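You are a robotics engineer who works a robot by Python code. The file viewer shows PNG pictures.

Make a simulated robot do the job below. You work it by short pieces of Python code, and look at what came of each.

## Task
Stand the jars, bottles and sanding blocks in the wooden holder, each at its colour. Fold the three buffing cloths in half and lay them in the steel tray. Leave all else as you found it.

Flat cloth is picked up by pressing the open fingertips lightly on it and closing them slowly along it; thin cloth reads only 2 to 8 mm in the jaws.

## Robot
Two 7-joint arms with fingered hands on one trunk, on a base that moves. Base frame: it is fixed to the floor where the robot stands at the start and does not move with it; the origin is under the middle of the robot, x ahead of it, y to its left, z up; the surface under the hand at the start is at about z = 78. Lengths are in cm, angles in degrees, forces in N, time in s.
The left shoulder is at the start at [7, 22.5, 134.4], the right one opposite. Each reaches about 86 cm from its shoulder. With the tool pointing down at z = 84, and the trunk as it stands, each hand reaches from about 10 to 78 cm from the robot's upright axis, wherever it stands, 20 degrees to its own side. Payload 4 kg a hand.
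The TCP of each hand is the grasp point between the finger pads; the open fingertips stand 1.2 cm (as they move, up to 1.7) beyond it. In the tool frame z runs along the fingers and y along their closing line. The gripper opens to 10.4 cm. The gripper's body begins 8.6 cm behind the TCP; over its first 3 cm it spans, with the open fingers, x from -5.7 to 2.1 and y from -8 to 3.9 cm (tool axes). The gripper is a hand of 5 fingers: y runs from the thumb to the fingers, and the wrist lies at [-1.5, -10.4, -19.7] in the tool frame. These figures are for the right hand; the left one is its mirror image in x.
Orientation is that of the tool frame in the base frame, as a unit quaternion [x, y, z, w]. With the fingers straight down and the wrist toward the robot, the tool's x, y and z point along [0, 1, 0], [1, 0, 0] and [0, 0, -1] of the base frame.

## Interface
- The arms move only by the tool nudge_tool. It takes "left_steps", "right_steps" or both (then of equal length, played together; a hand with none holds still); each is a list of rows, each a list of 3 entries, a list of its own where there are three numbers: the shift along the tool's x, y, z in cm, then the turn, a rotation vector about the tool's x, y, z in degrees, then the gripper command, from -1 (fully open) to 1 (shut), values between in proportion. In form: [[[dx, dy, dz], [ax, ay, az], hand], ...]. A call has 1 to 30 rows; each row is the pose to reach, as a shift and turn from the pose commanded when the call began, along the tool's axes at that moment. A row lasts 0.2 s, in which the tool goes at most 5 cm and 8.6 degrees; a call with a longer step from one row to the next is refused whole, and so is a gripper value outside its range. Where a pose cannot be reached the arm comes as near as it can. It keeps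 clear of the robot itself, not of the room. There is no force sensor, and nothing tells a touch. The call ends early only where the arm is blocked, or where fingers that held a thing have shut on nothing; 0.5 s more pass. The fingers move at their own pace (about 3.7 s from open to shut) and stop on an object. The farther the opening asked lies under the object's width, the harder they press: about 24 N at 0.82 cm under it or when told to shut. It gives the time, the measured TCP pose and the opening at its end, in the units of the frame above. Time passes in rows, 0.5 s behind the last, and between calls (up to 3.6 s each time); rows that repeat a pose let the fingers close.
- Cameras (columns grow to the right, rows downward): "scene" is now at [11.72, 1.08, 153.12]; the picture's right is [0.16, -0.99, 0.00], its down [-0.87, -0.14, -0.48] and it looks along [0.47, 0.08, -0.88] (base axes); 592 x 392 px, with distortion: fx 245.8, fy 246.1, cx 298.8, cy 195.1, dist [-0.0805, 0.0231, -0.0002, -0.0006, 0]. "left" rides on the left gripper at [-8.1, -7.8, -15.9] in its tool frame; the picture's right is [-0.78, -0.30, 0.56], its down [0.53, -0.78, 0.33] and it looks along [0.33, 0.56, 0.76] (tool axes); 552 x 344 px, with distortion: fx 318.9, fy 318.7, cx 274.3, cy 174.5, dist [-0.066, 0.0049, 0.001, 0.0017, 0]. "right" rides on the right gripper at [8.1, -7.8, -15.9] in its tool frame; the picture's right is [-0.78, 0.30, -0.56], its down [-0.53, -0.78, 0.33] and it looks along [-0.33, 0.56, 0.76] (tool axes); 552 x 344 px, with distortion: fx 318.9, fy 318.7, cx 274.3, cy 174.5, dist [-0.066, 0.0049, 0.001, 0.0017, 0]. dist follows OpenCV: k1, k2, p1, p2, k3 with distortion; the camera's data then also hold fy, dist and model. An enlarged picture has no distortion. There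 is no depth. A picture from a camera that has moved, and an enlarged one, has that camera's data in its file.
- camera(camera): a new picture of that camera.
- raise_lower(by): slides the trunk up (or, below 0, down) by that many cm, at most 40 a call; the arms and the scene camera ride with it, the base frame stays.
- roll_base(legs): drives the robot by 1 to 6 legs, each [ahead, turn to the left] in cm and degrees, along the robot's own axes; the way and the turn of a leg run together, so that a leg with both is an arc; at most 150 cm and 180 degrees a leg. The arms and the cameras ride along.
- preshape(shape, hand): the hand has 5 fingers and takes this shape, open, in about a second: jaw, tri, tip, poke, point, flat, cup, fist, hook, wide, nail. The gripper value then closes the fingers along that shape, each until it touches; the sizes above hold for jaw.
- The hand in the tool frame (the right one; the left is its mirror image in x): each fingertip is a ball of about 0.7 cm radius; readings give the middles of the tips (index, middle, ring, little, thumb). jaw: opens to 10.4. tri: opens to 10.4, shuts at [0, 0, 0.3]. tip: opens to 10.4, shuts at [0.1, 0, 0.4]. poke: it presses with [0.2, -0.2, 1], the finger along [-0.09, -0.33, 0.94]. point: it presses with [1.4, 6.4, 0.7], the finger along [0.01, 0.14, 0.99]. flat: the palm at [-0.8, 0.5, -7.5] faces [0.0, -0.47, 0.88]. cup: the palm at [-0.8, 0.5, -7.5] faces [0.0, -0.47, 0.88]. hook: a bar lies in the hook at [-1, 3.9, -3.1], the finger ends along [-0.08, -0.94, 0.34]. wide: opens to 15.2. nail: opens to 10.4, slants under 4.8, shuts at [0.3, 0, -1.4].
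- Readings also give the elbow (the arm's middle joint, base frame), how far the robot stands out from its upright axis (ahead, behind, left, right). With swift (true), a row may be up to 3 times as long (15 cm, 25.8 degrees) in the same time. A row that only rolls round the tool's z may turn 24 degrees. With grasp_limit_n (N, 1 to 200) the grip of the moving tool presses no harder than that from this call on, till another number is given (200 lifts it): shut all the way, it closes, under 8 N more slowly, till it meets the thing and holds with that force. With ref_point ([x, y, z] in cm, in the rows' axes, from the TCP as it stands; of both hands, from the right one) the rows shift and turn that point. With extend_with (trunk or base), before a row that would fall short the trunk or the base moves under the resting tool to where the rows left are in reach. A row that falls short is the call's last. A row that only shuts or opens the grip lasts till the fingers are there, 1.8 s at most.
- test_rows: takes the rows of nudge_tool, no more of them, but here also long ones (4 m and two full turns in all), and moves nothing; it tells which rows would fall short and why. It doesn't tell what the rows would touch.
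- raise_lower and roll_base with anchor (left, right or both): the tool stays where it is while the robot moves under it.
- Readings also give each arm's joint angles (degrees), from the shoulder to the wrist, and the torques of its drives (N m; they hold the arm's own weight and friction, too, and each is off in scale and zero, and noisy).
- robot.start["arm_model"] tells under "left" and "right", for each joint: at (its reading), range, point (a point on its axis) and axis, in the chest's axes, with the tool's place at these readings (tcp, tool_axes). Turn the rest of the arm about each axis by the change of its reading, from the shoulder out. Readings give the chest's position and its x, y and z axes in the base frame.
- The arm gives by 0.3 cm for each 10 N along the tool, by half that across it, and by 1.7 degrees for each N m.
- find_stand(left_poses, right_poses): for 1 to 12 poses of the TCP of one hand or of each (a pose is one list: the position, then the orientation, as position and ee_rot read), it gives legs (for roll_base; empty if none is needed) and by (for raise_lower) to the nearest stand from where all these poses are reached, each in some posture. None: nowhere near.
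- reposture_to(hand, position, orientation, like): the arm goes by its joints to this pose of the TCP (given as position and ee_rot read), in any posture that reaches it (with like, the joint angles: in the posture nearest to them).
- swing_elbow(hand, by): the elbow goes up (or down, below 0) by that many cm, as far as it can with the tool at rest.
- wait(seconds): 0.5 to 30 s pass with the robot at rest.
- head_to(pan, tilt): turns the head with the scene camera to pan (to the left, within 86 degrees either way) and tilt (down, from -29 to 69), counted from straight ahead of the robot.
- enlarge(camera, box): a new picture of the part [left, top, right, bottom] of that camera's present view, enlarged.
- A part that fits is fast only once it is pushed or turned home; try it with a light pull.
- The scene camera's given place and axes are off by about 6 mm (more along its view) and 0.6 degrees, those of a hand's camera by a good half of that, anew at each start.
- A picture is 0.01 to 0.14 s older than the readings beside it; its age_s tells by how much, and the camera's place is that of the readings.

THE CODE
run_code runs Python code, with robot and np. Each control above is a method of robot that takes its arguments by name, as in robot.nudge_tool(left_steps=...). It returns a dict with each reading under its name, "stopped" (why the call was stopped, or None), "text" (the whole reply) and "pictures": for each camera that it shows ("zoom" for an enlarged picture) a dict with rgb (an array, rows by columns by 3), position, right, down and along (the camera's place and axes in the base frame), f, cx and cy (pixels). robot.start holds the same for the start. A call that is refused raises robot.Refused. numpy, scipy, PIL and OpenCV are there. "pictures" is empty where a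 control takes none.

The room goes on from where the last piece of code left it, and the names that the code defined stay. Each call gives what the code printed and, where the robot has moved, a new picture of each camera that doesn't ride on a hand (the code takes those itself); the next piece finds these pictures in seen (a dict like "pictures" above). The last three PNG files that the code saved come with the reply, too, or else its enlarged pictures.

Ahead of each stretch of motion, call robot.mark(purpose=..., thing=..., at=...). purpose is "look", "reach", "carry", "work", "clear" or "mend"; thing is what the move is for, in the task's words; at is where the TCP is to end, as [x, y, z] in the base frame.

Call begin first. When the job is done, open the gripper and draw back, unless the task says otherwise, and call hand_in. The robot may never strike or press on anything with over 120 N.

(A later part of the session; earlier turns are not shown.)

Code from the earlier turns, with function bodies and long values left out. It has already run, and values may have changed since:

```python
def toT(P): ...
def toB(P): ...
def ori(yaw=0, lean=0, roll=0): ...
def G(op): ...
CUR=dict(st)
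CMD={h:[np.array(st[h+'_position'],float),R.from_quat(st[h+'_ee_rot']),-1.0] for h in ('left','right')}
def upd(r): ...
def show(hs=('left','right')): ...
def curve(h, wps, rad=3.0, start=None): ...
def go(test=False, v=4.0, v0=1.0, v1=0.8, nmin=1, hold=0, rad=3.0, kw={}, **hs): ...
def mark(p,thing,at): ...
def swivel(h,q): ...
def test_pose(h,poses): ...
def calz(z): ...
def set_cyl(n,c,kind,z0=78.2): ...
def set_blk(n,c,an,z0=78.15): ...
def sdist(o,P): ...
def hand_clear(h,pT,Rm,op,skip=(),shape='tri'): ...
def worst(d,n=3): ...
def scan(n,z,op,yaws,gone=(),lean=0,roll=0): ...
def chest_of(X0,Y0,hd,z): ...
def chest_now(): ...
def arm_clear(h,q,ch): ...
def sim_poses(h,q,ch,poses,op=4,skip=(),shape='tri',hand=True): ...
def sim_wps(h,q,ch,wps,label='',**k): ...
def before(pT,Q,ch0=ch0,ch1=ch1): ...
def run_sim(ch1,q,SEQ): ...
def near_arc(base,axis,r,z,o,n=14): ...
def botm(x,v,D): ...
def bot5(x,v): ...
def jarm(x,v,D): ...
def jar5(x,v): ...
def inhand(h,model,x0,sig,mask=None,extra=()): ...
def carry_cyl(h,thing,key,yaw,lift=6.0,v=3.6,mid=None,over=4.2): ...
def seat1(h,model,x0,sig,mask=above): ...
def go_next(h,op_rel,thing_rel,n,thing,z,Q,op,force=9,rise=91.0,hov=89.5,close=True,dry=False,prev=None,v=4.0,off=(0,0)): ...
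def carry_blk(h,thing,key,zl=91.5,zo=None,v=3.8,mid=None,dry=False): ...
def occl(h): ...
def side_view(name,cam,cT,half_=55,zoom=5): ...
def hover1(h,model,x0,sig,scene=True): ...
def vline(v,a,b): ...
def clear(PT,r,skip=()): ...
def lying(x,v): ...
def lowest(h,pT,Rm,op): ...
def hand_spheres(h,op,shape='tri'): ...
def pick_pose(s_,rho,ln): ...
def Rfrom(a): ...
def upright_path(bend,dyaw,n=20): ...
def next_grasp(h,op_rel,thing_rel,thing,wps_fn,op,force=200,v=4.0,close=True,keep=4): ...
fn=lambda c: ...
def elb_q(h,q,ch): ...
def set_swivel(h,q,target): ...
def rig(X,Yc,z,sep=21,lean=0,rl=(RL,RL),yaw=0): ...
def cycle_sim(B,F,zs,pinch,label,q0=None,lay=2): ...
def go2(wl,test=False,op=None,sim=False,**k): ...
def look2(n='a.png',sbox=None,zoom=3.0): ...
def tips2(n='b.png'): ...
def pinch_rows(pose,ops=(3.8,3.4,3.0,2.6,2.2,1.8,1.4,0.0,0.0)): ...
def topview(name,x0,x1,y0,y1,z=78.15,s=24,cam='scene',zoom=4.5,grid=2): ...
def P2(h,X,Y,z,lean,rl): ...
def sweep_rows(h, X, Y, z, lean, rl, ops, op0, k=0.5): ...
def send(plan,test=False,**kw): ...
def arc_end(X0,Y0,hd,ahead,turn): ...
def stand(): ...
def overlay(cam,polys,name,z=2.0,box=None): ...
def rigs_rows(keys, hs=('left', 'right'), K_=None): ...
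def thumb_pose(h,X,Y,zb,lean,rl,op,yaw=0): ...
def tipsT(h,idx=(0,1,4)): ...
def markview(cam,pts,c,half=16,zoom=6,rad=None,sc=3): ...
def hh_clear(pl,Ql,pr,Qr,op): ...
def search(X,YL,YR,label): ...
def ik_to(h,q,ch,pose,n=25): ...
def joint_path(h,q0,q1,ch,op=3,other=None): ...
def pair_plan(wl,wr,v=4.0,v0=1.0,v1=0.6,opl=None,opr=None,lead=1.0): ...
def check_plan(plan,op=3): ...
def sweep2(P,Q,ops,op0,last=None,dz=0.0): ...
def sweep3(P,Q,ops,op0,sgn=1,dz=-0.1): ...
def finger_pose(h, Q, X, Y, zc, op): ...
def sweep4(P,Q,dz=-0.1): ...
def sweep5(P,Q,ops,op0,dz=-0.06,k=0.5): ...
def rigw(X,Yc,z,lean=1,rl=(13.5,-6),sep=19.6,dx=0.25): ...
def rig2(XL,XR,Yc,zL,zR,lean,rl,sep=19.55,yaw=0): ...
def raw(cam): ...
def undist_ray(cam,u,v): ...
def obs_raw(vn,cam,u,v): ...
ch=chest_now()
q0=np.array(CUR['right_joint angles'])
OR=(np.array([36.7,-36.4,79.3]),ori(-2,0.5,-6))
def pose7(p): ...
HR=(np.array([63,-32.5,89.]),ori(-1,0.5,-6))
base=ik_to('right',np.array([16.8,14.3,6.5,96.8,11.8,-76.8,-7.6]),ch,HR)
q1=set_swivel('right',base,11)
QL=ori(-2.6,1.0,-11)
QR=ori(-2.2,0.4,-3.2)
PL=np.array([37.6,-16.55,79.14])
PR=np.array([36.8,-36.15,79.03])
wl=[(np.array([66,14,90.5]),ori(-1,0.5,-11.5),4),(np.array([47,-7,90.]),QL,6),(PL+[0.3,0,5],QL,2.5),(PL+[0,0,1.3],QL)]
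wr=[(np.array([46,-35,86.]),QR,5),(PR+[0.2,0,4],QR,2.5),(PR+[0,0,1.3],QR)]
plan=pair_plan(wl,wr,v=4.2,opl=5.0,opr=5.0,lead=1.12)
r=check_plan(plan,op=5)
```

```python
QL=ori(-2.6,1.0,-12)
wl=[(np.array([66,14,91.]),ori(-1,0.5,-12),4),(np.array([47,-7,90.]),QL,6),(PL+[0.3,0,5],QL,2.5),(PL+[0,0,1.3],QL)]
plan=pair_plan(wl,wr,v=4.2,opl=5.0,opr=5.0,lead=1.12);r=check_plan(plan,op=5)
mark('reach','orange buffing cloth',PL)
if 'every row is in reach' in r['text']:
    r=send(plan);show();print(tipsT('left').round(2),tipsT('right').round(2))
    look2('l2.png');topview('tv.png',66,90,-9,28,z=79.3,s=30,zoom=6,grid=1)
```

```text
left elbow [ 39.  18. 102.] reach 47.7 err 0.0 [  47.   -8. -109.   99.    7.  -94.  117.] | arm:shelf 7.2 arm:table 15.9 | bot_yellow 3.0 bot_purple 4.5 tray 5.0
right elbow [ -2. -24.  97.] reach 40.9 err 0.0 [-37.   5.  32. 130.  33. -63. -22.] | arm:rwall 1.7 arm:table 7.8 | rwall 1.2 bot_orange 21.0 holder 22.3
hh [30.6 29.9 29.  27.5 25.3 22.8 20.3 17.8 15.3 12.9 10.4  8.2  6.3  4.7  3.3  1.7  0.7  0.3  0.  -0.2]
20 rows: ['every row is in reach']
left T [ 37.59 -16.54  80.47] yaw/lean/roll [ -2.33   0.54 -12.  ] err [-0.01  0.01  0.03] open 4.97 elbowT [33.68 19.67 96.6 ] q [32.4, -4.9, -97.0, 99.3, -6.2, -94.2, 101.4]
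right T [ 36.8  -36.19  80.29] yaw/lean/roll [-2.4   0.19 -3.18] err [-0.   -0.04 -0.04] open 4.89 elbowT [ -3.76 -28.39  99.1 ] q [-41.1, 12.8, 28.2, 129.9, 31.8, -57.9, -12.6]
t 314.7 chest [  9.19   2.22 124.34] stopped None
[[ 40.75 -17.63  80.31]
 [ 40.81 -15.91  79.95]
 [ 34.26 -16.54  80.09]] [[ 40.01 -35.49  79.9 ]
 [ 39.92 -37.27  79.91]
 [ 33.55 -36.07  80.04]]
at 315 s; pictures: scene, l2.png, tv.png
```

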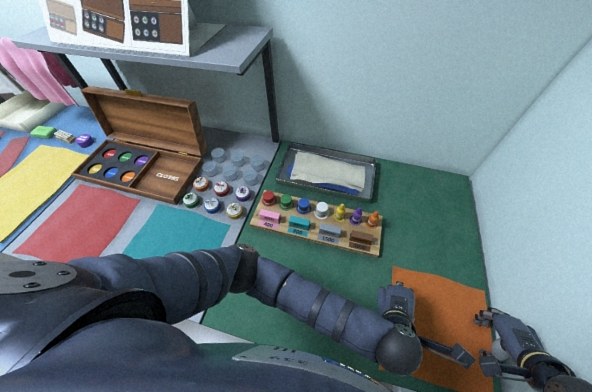

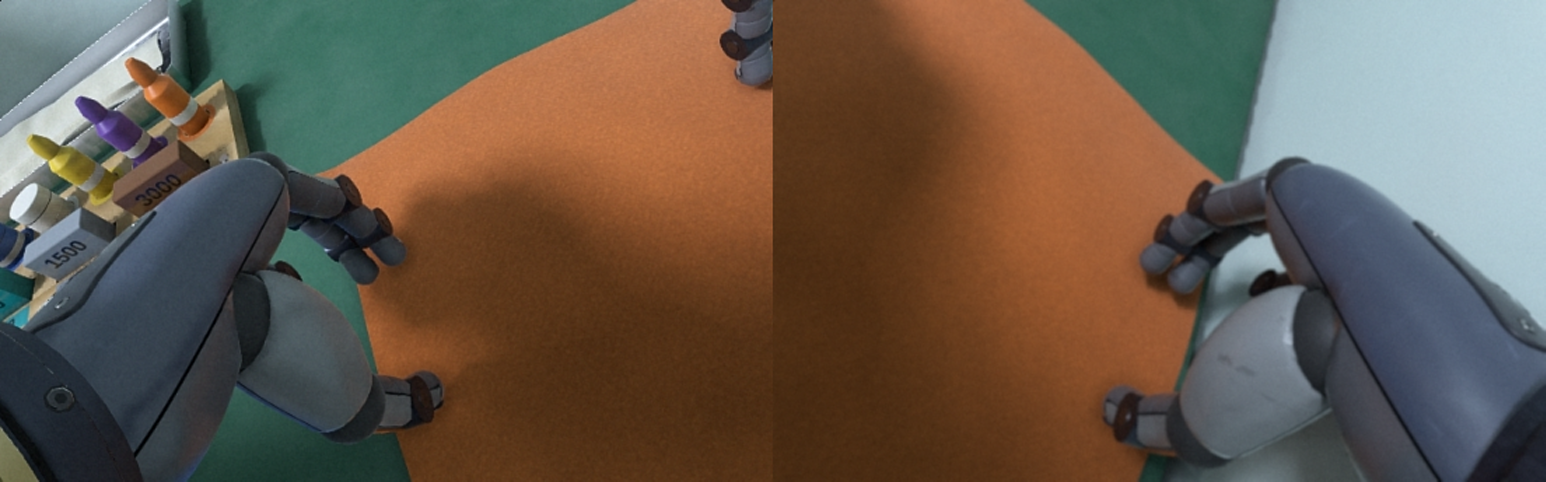

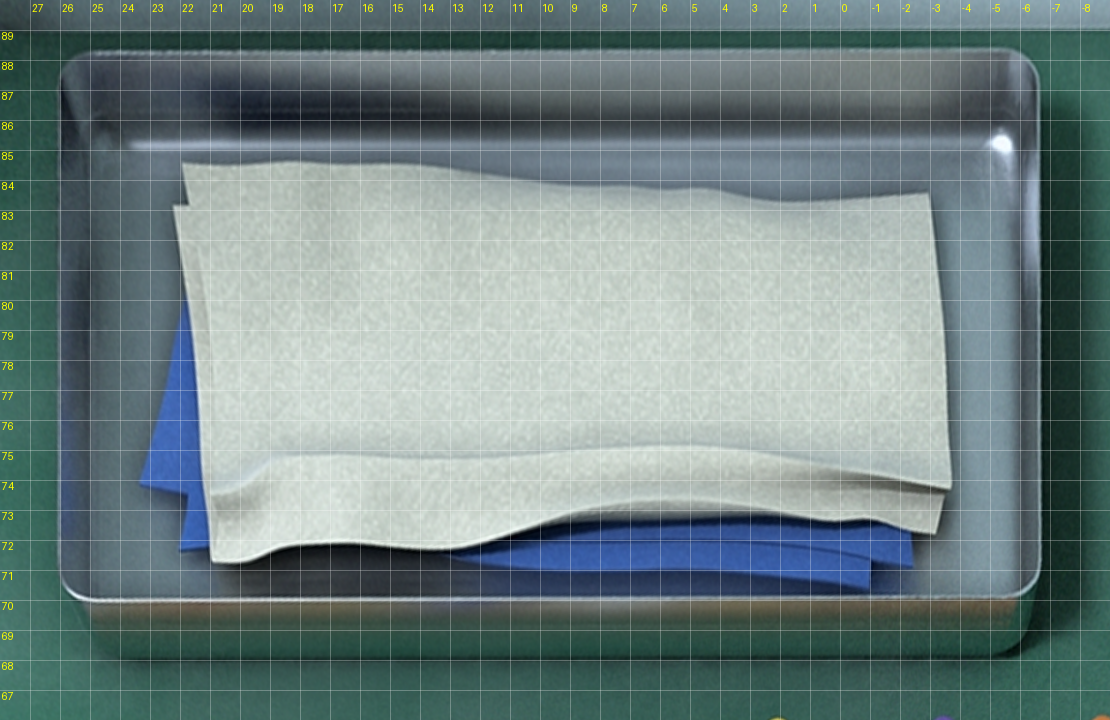

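```python
QL=ori(-2.6,1.2,-12);QR=ori(-2.2,0.5,-3.2)
PL=np.array([37.65,-16.55,79.14]);PR=np.array([36.8,-36.15,79.03])
r=go(left=[(PL,QL)],right=[(PR,QR)],v=0.6,v0=0.6,v1=0.3);show()
print(tipsT('left').round(2),tipsT('right').round(2),CUR['left_fingertips'],CUR['right_fingertips'])
```

```text
left T [ 37.62 -16.52  79.35] yaw/lean/roll [ -2.59   1.39 -11.89] err [-0.03  0.03  0.21] open 5.02 elbowT [31.32 20.1  95.3 ] q [27.4, -4.3, -94.1, 97.4, -11.5, -91.7, 97.5]
right T [ 36.82 -36.09  79.23] yaw/lean/roll [-2.42  0.58 -3.29] err [0.02 0.06 0.2 ] open 4.91 elbowT [ -3.79 -27.97  99.  ] q [-41.0, 12.2, 27.2, 128.0, 31.3, -55.6, -13.6]
t 315.9 chest [  9.12   2.29 124.41] stopped None
[[ 40.79 -17.61  79.23]
 [ 40.85 -15.93  79.04]
 [ 34.3  -16.51  78.92]] [[ 40.04 -35.4   78.86]
 [ 39.95 -37.18  78.88]
 [ 33.58 -35.97  78.96]] [[-0.9, 3.2, 0.39], [0.78, 3.19, 0.23], [2.41, -0.7, -5.49], [3.66, -0.9, -6.2], [-0.05, -3.33, 0.37]] [[0.85, 3.18, 0.35], [-0.93, 3.16, 0.44], [-2.46, -0.67, -5.43], [-3.54, -0.79, -6.22], [0.0, -3.25, 0.24]]
at 316 s; pictures: scene
```

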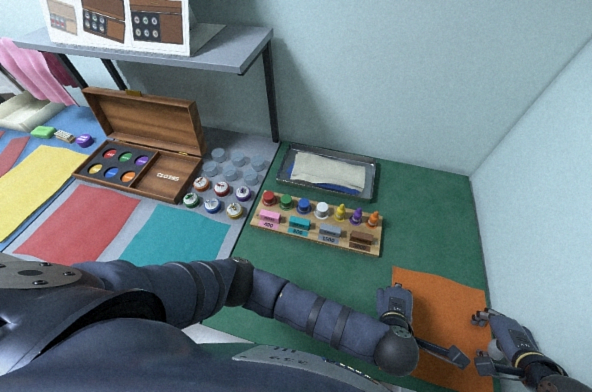

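```python
QL=ori(-2.6,0.8,-12);QR=ori(-2.2,0.2,-3.2)
def sweep6(P,Q,op0,dz=-0.07):
    d=toT(Q.apply([0,1,0]));d[2]=0;d/=np.linalg.norm(d)
    ops=list(np.linspace(op0,1.3,10)[1:]);bk=[0.5*(op0-o) for o in ops]
    b0=bk[-1];ops+=[0]*5;bk+=[b0+x for x in (0.25,0.5,0.72,0.85,0.85)]
    return [(toB(P-d*b+[0,0,dz*min(1,b/1.5)]),Q) for b in bk],[G(o) for o in ops]
plan={'left':sweep6(PL,QL,5.0),'right':sweep6(PR,QR,5.0)}
r=send(plan,test=True)
mark('work','orange buffing cloth',PL+[-2.7,0,0])
if 'every row is in reach' in r['text']:
    r=send(plan,grasp_limit_n=10);show()
    print(tipsT('left').round(2),tipsT('right').round(2),CUR['left_fingertips'],CUR['right_fingertips'])
    look2('l2.png');tips2('a.png');topview('to.png',22,54,-44,-8,z=78.15,s=26,zoom=4,grid=1)
```

```text
14 rows: ['every row is in reach']
left T [ 35.01 -16.38  79.24] yaw/lean/roll [ -2.45   0.96 -12.12] err [0.06 0.06 0.17] open 1.19 elbowT [27.06 20.17 93.4 ] q [19.2, -4.1, -91.2, 99.1, -18.9, -92.3, 92.7]
right T [ 34.29 -36.03  79.27] yaw/lean/roll [-2.43  0.99 -3.24] err [0.18 0.02 0.31] open 0.81 elbowT [ -6.44 -28.   101.3 ] q [-47.3, 12.3, 28.1, 129.7, 33.5, -50.9, -13.8]
t 319.1 chest [  9.19   2.31 124.32] stopped None
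[[ 35.82 -17.13  79.18]
 [ 36.21 -15.52  78.91]
 [ 34.72 -16.49  79.27]] [[ 36.93 -35.4   78.89]
 [ 35.55 -36.94  78.93]
 [ 34.19 -36.06  78.93]] [[-0.69, 0.84, 0.22], [0.96, 1.16, 0.15], [2.44, -0.36, -6.66], [3.75, -0.67, -7.1], [-0.13, -0.28, -0.01]] [[0.76, 2.61, 0.38], [-0.84, 1.3, 0.41], [-2.46, -0.67, -5.43], [-3.54, -0.79, -6.22], [-0.02, -0.1, 0.34]]
at 319 s; pictures: scene, l2.png, a.png, to.png
```

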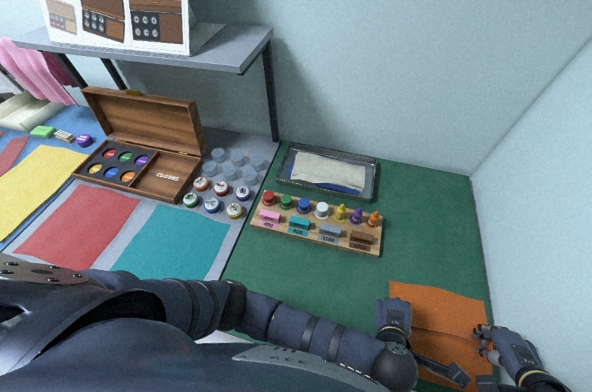

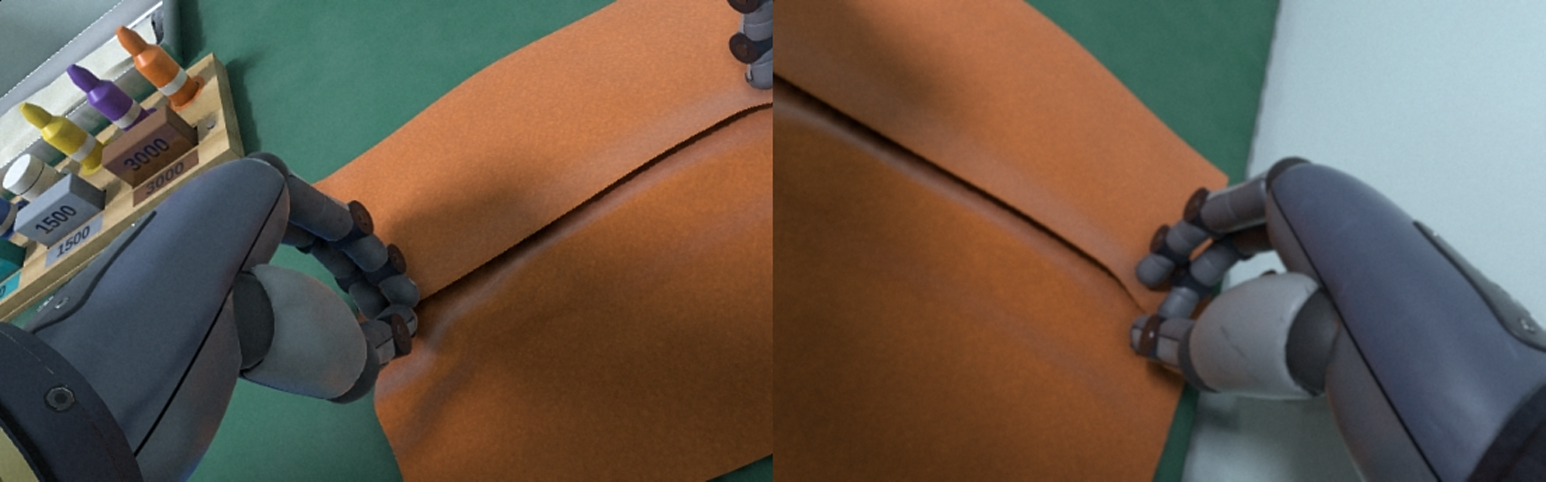

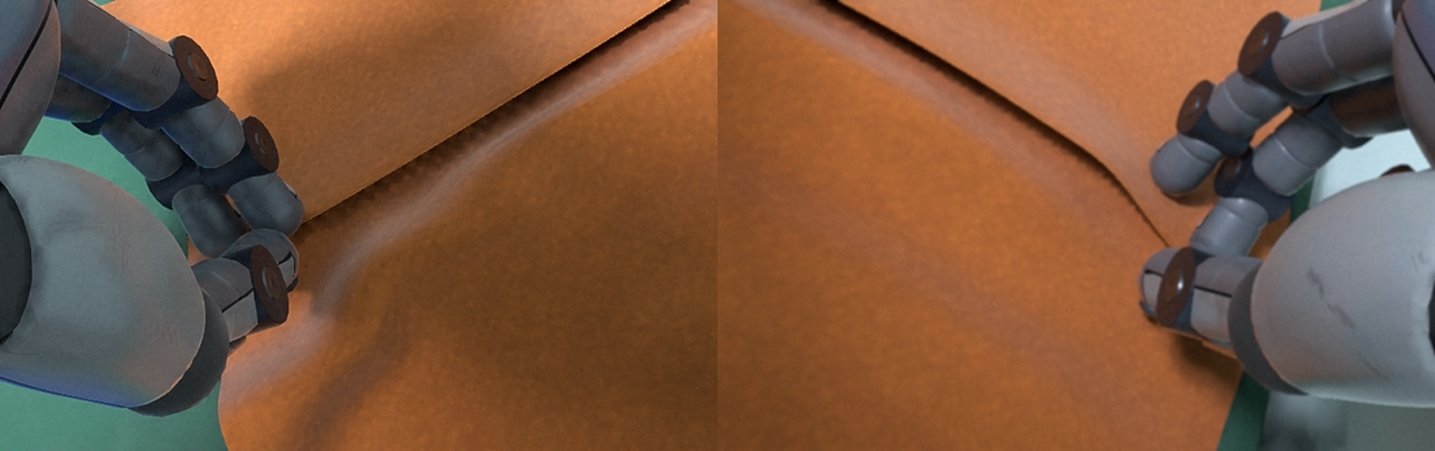

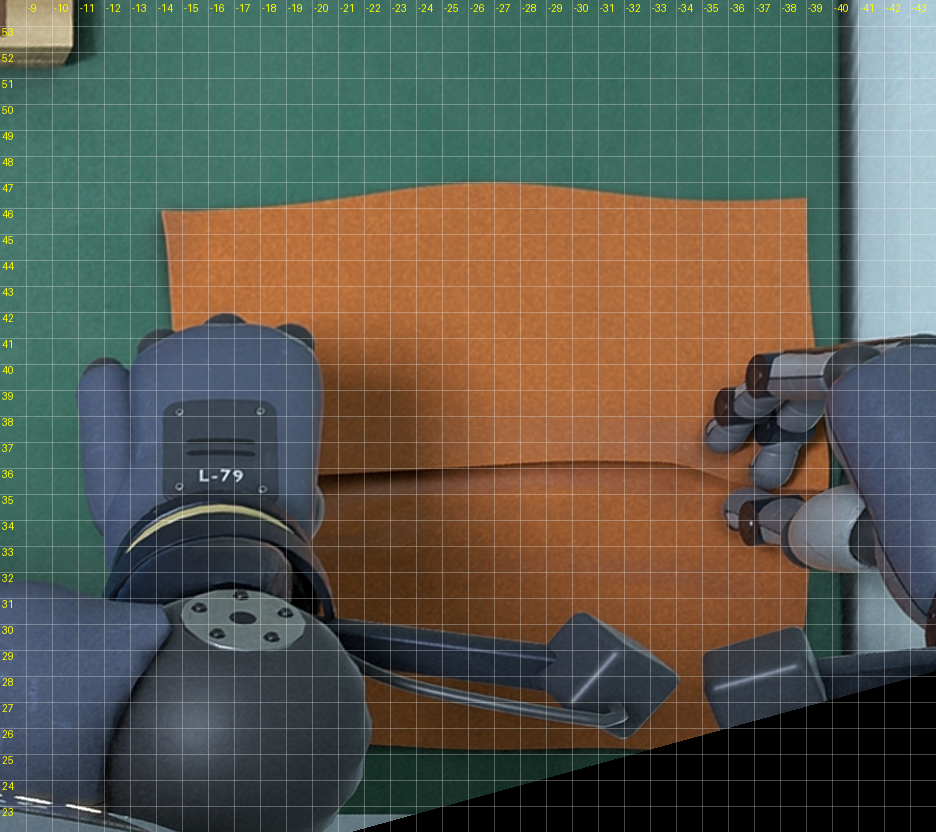

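```python
plan={}
for h,Q in (('left',QL),('right',QR)):
    c=toT(CMD[h][0]);plan[h]=([(toB(c+[dx,0,dz]),Q) for dx,dz in ((0,0.4),(0.1,1.1),(0.4,1.9),(0.8,2.6),(1.1,3.0))],[1.0]*5)
r=send(plan);show();print(CUR['left_fingertips'],CUR['right_fingertips'])
look2('l2.png');topview('to.png',22,54,-44,-8,z=78.15,s=26,zoom=4,grid=1)
```

```text
STOPPED/SHORT 1.0799569913323437 clock: 320.1
left_position: [37.83, -9.79, 81.17]
left_ee_rot: [0.653, 0.75, -0.064, 0.084]
left_opening: 0.0
left_shape: tri
left_fingertips: [[-0.89, 0.71, 0.39], [0.85, 0.58, 0.35], [2.49, -0.71, -5.77], [3.54, -0.87, -6.4], [-0.03, -0.5, 0.17]]
left_joint angles: [19.9, -4.6, -89.8, 101.8, -18.0, -94.8, 90.6]
left_joint torques: [6.3, -8.02, 3.68, 6.68, -0.7, 0.23, -0.22]
left_elbow: [23.4, 24.5, 93.5]
right_position: [40.54, -29.27, 81.06]
right_ee_rot: [0.656, 0.754, -0.015, 0.024]
right_opening: 0.08
right_shape: tri
right_fingertips: [[0.83, 1.62, 0.39], [-0.73, 0.83, 0.35], [-2.41, -0.68, -5.74], [-3.61, -0.91, -6.32], [0.25, 0.18, 0.26]]
right_joint angles: [-46.9, 13.4, 29.4, 132.7, 33.6, -54.9, -11.7]
right_joint torques: [-2.92, 4.05, 2.78, 4.84, 0.09, 0.66, 0.01]
right_elbow: [-0.9, -29.3, 101.3]
left joints allow a turn about the tool's z of: [130.0, 0.0]
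right joints allow a turn about the tool's z of: [30.0, -230.0]
trunk travel left (down, up): [-73.8, 20.2]
robot x, y, heading: [8.48, 3.6, 9.6]
stands out: [31.0, 27.0, 31.0, 44.0]
chest position: [8.65, 3.83, 124.32]
chest axes: [[0.9854, 0.1703, -0.0002], [-0.1703, 0.9854, 0.0003], [0.0003, -0.0002, 1.0]]
head pan, tilt: [15.0, 55.1]
stopped in row 4 (right hand): the held thing left the tool; the commanded pose is now the measured one
left T [ 35.46 -16.43  81.17] yaw/lean/roll [ -2.53   0.8  -12.1 ] err [0. 0. 0.] open 0.0 elbowT [27.42 19.9  93.5 ] q [19.9, -4.6, -89.8, 101.8, -18.0, -94.8, 90.6]
right T [ 34.62 -36.08  81.06] yaw/lean/roll [-2.41  0.51 -3.2 ] err [0. 0. 0.] open 0.08 elbowT [ -6.15 -28.66 101.3 ] q [-46.9, 13.4, 29.4, 132.7, 33.6, -54.9, -11.7]
t 320.1 chest [  9.2    2.21 124.32] stopped stopped in row 4 (right hand): the held thing left the tool; the commanded pose is now the measured one
[[-0.89, 0.71, 0.39], [0.85, 0.58, 0.35], [2.49, -0.71, -5.77], [3.54, -0.87, -6.4], [-0.03, -0.5, 0.17]] [[0.83, 1.62, 0.39], [-0.73, 0.83, 0.35], [-2.41, -0.68, -5.74], [-3.61, -0.91, -6.32], [0.25, 0.18, 0.26]]
at 320 s; pictures: scene, l2.png, to.png
```

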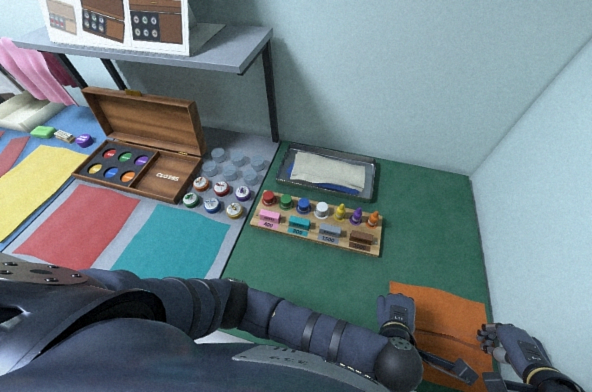

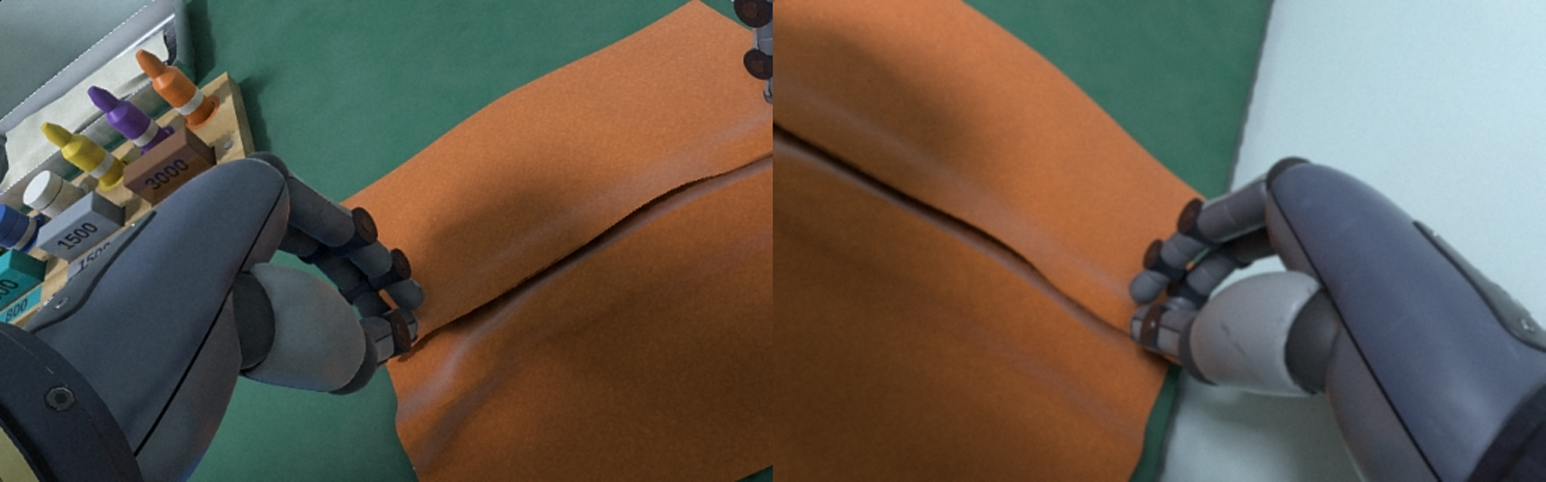

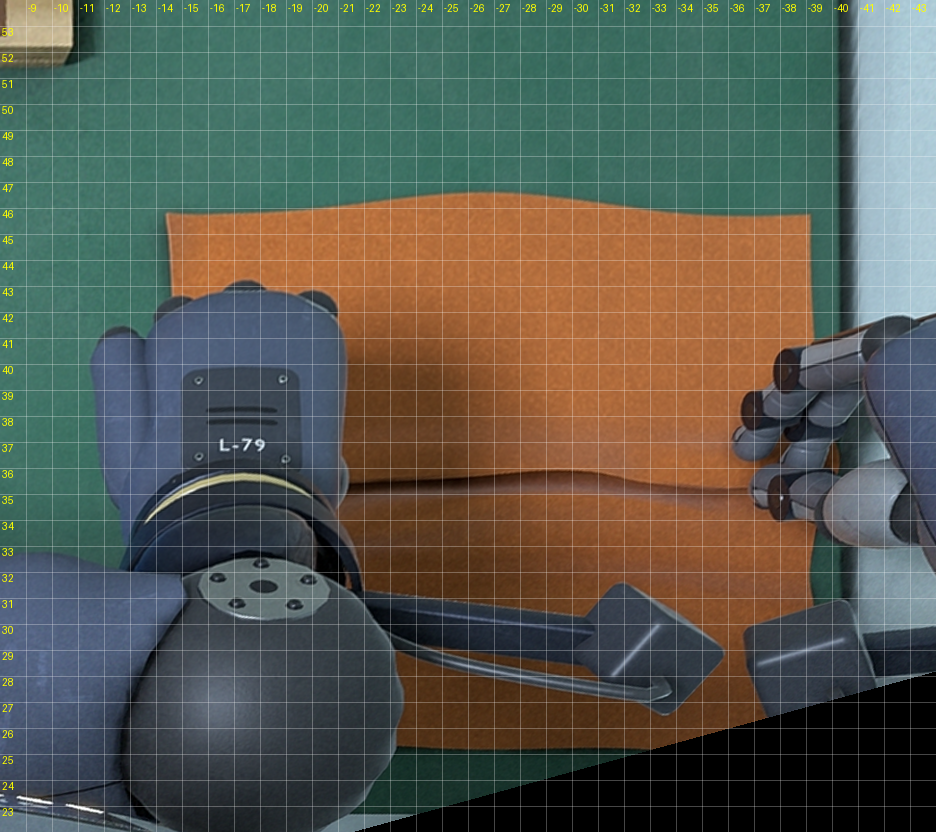

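```python
mark('mend','orange buffing cloth',[45,-16.5,79.3])
for h in ('left','right'):
    r=robot.preshape(shape='tip',hand=h);upd(r);CMD[h][2]=-1.0
show();print(CUR['left_fingertips'],CUR['right_fingertips'])
look2('l2.png')
```

```text
left T [ 35.45 -16.42  81.21] yaw/lean/roll [ -2.53   0.8  -12.1 ] err [-0.01  0.01  0.04] open 9.99 elbowT [27.52 19.88 93.6 ] q [19.9, -4.7, -89.8, 101.8, -18.0, -94.9, 90.6]
right T [ 34.61 -36.09  81.06] yaw/lean/roll [-2.41  0.42 -3.28] err [-0.01 -0.01  0.  ] open 9.5 elbowT [ -6.17 -28.76 101.3 ] q [-46.9, 13.4, 29.4, 132.6, 33.6, -54.9, -11.6]
t 322.0 chest [  9.18   2.23 124.32] stopped None
[[-0.06, 5.37, 0.48], [0.9, -0.41, -4.75], [2.46, -0.68, -5.48], [3.8, -0.81, -6.24], [0.01, -6.01, 0.12]] [[0.06, 5.63, 0.33], [-0.94, -0.57, -4.63], [-2.38, -0.79, -5.66], [-3.59, -0.84, -6.22], [-0.13, -5.35, 0.22]]
at 322 s; pictures: scene, l2.png
```

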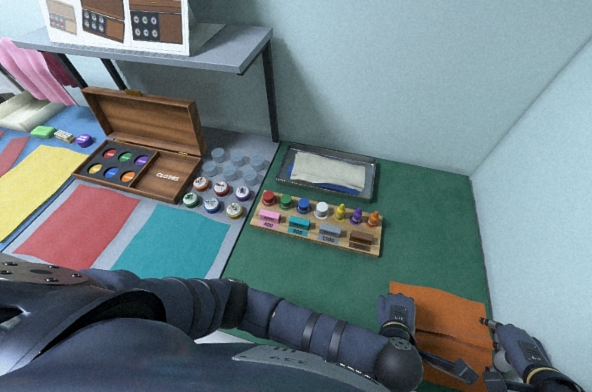

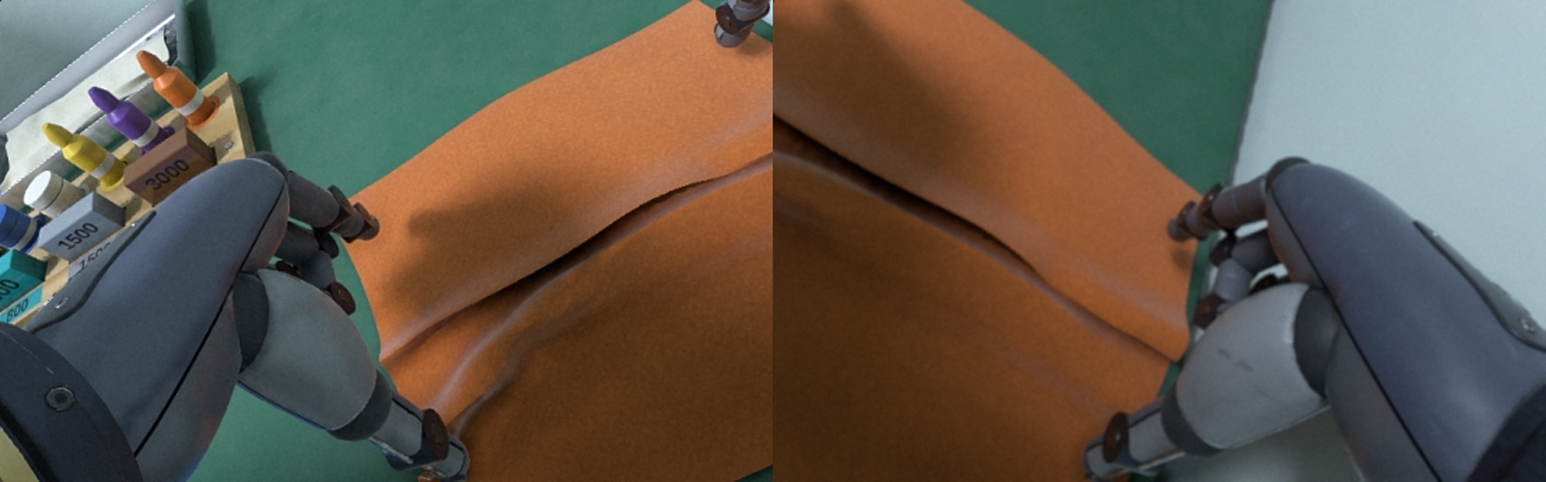

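```python
QLf=ori(-2.0,-9,-12);QRf=ori(-1.5,-9,-3.2)
def index_pose(Q,X,Y,zc,op):
    return np.array([X,Y,zc])-toT(Q.apply([0,op/2+0.7,0.42]))
FL0=index_pose(QLf,43.0,-16.6,78.7,7.5);FR0=index_pose(QRf,43.0,-36.2,78.65,7.5)
FL1=FL0+[7.0,0.3,0];FR1=FR0+[6.9,0.3,0];print(FL0,FR0)
plan={}
for h,a,b,Q in (('left',FL0,FL1,QLf),('right',FR0,FR1,QRf)):
    at,L=curve(h,[(a+[0,0,1.7],Q,1.0),(a+[0,0,0.6],Q)]);p=[at(u) for u in (0.12,0.32,0.55,0.75,0.9,1.0)]
    p=p+[(toB(a+[0,0,0.15]),Q),(toB(a),Q)]+[(toB(a+(b-a)*t),Q) for t in (0.02,0.09,0.22,0.38,0.55,0.72,0.86,0.95,1.0)]
    plan[h]=(p,[G(7.5)]*len(p))
r=check_plan(plan,op=7.5)
mark('mend','orange buffing cloth',FL1)
if 'every row is in reach' in r['text']:
    r=send(plan);show();print(tipsT('left',(0,4)).round(2),tipsT('right',(0,4)).round(2))
    topview('to.png',22,56,-44,-8,z=78.15,s=26,zoom=4,grid=1);look2('l2.png')
```

```text
[ 38.68 -16.22  79.79] [ 38.67 -36.02  79.76]
left elbow [32. 20. 96.] reach 47.7 err 0.0 [ 28.  -4. -75.  91.   2. -84.  79.] | arm:table 9.0 arm:blk_brown 18.0 | holder 3.7 blk_brown 5.1 bot_orange 9.8
right elbow [  8. -33.  95.] reach 35.9 err 0.0 [-19.  23.  16. 119.  25. -76.  -2.] | arm:rwall 1.7 arm:table 10.4 | rwall 1.3 holder 23.0 blk_brown 24.1
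hh [-0.1 -0.   0.   0.1  0.1  0.2  0.2  0.2  0.2  0.2  0.2  0.2  0.2  0.2  0.2  0.2  0.2]
17 rows: ['every row is in reach']
left T [ 45.61 -15.87  79.88] yaw/lean/roll [ -1.95  -8.99 -12.16] err [-0.07  0.05  0.09] open 7.67 elbowT [37.22 21.26 98.9 ] q [39.2, -2.1, -86.1, 91.6, 11.4, -82.9, 91.4]
right T [ 45.48 -35.7   79.85] yaw/lean/roll [-1.54 -8.73 -3.4 ] err [-0.1   0.02  0.09] open 7.45 elbowT [  7.82 -33.45  95.1 ] q [-19.1, 22.6, 16.3, 119.5, 24.6, -75.9, -2.0]
t 325.9 chest [  9.11   2.23 124.28] stopped None
[[ 50.02 -16.35  78.79]
 [ 41.05 -15.6   80.33]] [[ 49.88 -35.92  78.7 ]
 [ 41.04 -35.54  80.19]]
at 326 s; pictures: scene, to.png, l2.png
```

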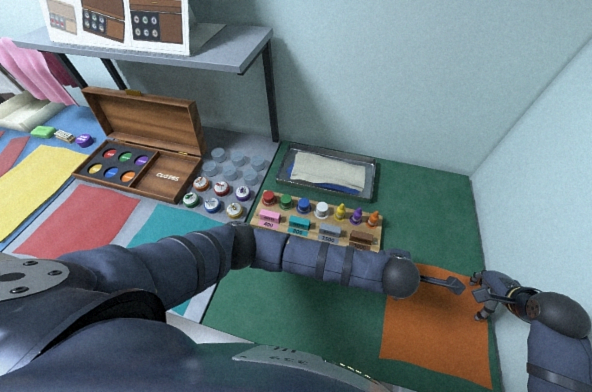

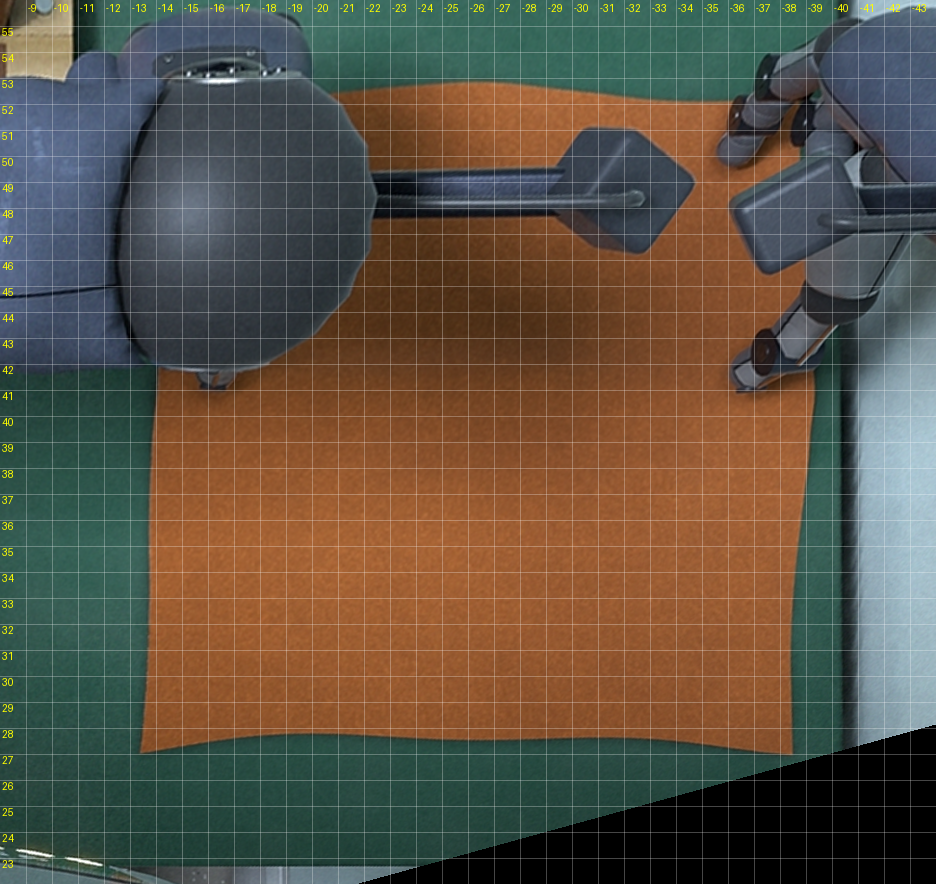

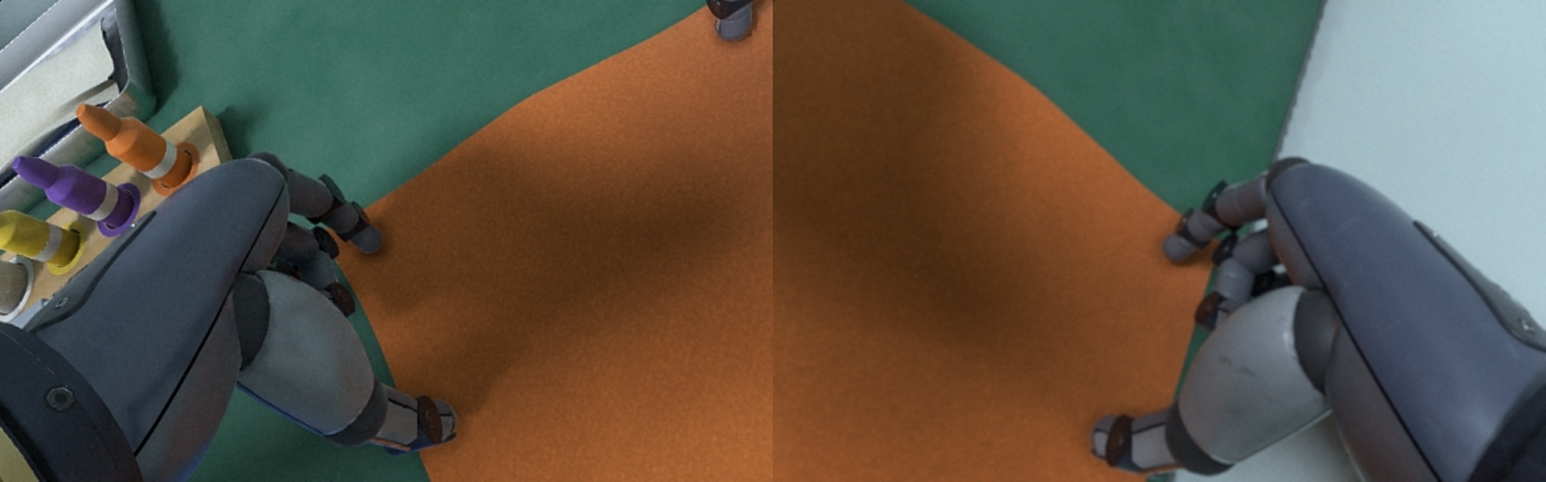

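```python
QL=ori(-1.5,-0.8,-12);QR=ori(-1.3,-0.8,-3.2)
PL=np.array([39.8,-16.25,79.1]);PR=np.array([39.7,-36.0,79.03])
cL=toT(CMD['left'][0]);cR=toT(CMD['right'][0])
plan={}
for h,c,P,Q,Qf in (('left',cL,PL,QL,QLf),('right',cR,PR,QR,QRf)):
    at,L=curve(h,[(c+[-0.3,0,1.5],Qf,0.8),(P+[0,0,1.7],Q,0.8),(P+[0,0,0.7],Q)])
    p=[at(u) for u in (0.07,0.17,0.29,0.42,0.55,0.67,0.78,0.87,0.94,1.0)]+[(toB(P+[0,0,0.35]),Q),(toB(P+[0,0,0.1]),Q),(toB(P),Q)]
    plan[h]=(p,[G(7.5)]+[G(2.5)]*(len(p)-1))
r=check_plan(plan,op=4)
mark('reach','orange buffing cloth',PL)
if 'every row is in reach' in r['text']:
    r=send(plan);show();print(tipsT('left',(0,4)).round(2),tipsT('right',(0,4)).round(2),CUR['left_fingertips'],CUR['right_fingertips'])
    topview('to.png',22,56,-44,-8,z=78.15,s=24,zoom=4,grid=1);tips2('a.png')
```

```text
left elbow [35. 20. 97.] reach 47.3 err 0.0 [ 34.  -4. -96.  96.  -3. -90. 101.] | arm:table 12.3 arm:blk_pink 16.8 | holder 4.3 blk_brown 5.6 bot_orange 10.0
right elbow [ -1. -31.  98.] reach 35.4 err 0.0 [-36.  17.  24. 126.  29. -59.  -9.] | arm:rwall 1.6 arm:table 10.4 | rwall 1.4 holder 23.4 blk_brown 24.5
hh [ 0.2  0.1  0.1  0.1  0.1  0.  -0.  -0.  -0.  -0.1 -0.1 -0.1 -0.1]
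13 rows: ['every row is in reach']
left T [ 39.78 -16.25  79.23] yaw/lean/roll [ -1.29  -0.79 -11.99] err [-0.02 -0.    0.13] open 2.67 elbowT [33.2  20.37 96.2 ] q [31.1, -3.8, -92.9, 96.4, -5.9, -90.3, 98.4]
right T [ 39.67 -35.94  79.23] yaw/lean/roll [-1.16 -0.66 -3.12] err [-0.03  0.06  0.2 ] open 2.51 elbowT [ -1.05 -30.81  98.  ] q [-36.1, 17.4, 23.7, 125.9, 29.4, -59.0, -8.6]
t 329.1 chest [  9.14   2.27 124.3 ] stopped None
[[ 41.61 -16.37  78.83]
 [ 37.63 -16.26  78.96]] [[ 41.54 -36.03  78.75]
 [ 37.55 -35.97  78.92]] [[0.01, 1.84, 0.38], [0.9, -0.41, -4.75], [2.46, -0.68, -5.48], [3.64, -0.75, -6.24], [0.0, -2.14, 0.31]] [[-0.02, 1.88, 0.46], [-0.93, -0.36, -4.74], [-2.5, -0.67, -5.56], [-3.6, -0.7, -6.18], [-0.05, -2.11, 0.34]]
at 329 s; pictures: scene, to.png, a.png
```

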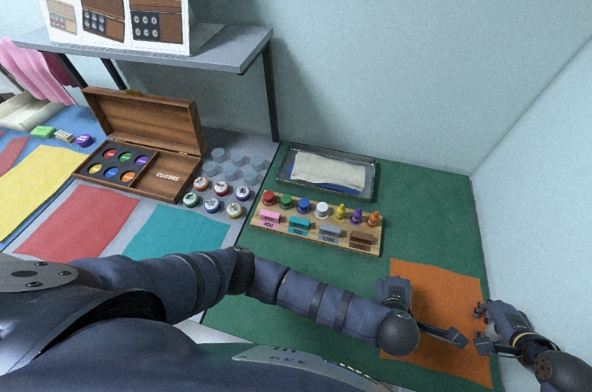

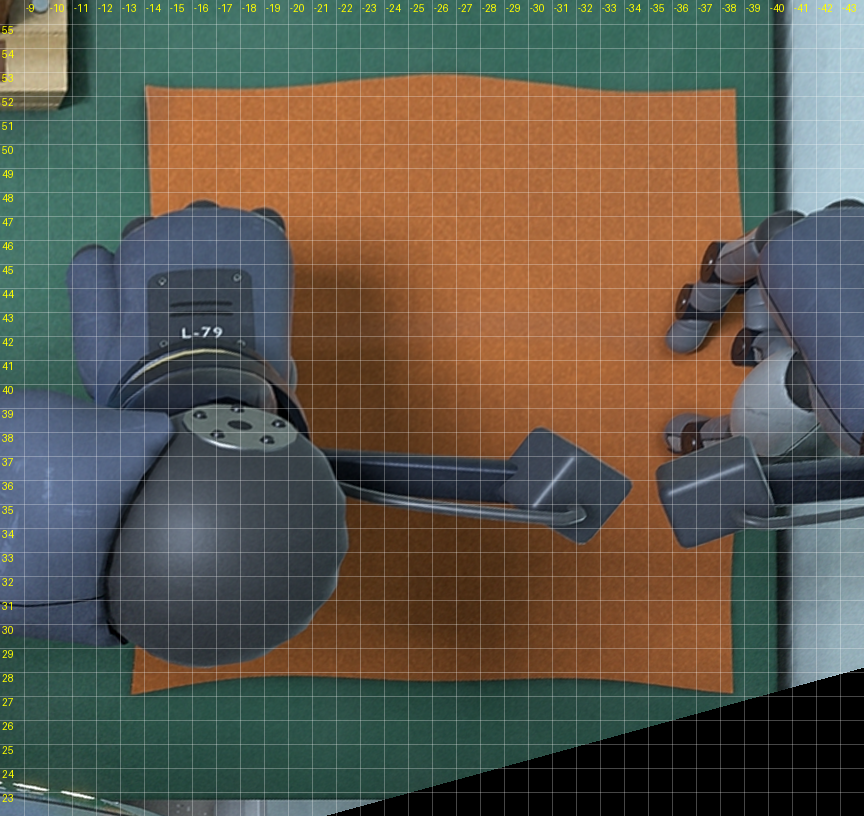

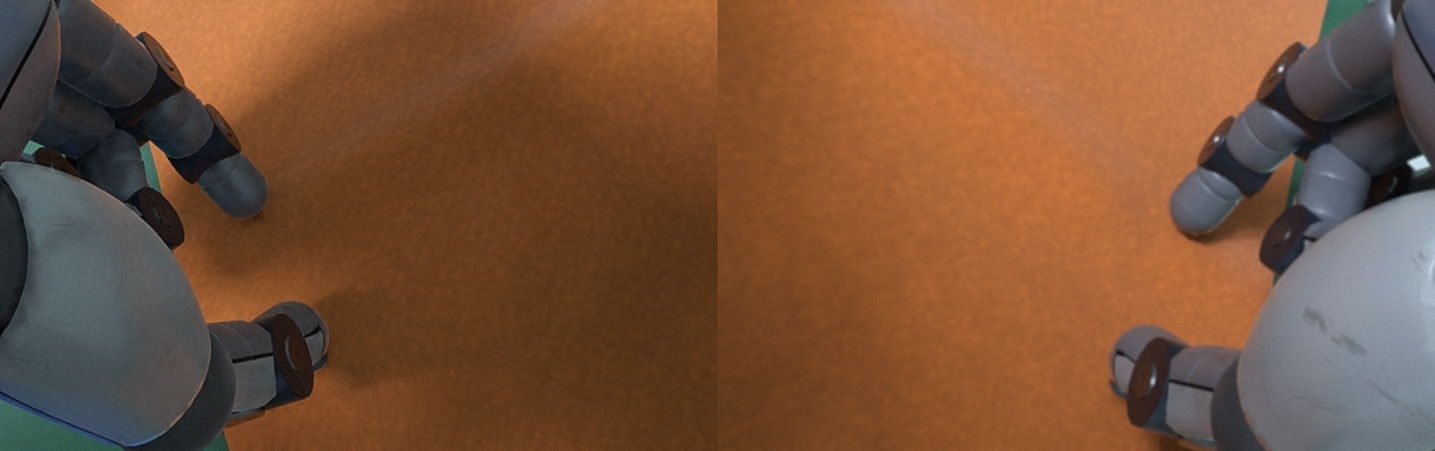

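```python
def sweep7(P,Q,dz=-0.05):
    d=toT(Q.apply([0,1,0]));d[2]=0;d/=np.linalg.norm(d)
    ops=(2.1,1.7,1.3,0,0,0,0,0);bk=(0.2,0.42,0.64,0.9,1.15,1.35,1.45,1.45)
    return [(toB(P-d*b+[0,0,dz*min(1,b/0.9)]),Q) for b in bk],[G(o) for o in ops]
mark('work','orange buffing cloth',PL+[-1.45,0,0])
r=send({'left':sweep7(PL,QL,-0.07),'right':sweep7(PR,QR,-0.03)});show()
print(tipsT('left',(0,4)).round(2),tipsT('right',(0,4)).round(2),CUR['left_fingertips'],CUR['right_fingertips'])
look2('l2.png');tips2('a.png');topview('to.png',22,56,-44,-8,z=78.15,s=24,zoom=4,grid=1)
```

```text
left T [ 38.36 -16.21  79.3 ] yaw/lean/roll [ -1.32  -0.55 -12.09] err [0.01 0.   0.27] open 0.0 elbowT [31.16 20.33 95.1 ] q [27.0, -3.8, -91.6, 97.5, -9.8, -91.2, 96.2]
right T [ 38.43 -35.87  79.28] yaw/lean/roll [-1.16 -0.51 -3.29] err [0.18 0.1  0.28] open 0.0 elbowT [ -2.4  -30.37  98.8 ] q [-38.8, 16.7, 24.5, 127.1, 30.0, -57.3, -9.4]
t 331.1 chest [  9.15   2.3  124.36] stopped None
[[ 39.05 -16.44  78.86]
 [ 38.02 -16.3   78.89]] [[ 39.11 -35.75  78.72]
 [ 38.11 -35.88  78.87]] [[-0.12, 0.7, 0.47], [0.9, -0.38, -4.81], [2.59, -0.71, -5.62], [3.74, -0.82, -6.21], [-0.01, -0.34, 0.42]] [[0.16, 0.68, 0.55], [-0.83, -0.39, -4.65], [-2.5, -0.67, -5.56], [-3.58, -0.77, -6.23], [0.01, -0.32, 0.41]]
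at 331 s; pictures: scene, l2.png, a.png, to.png
```

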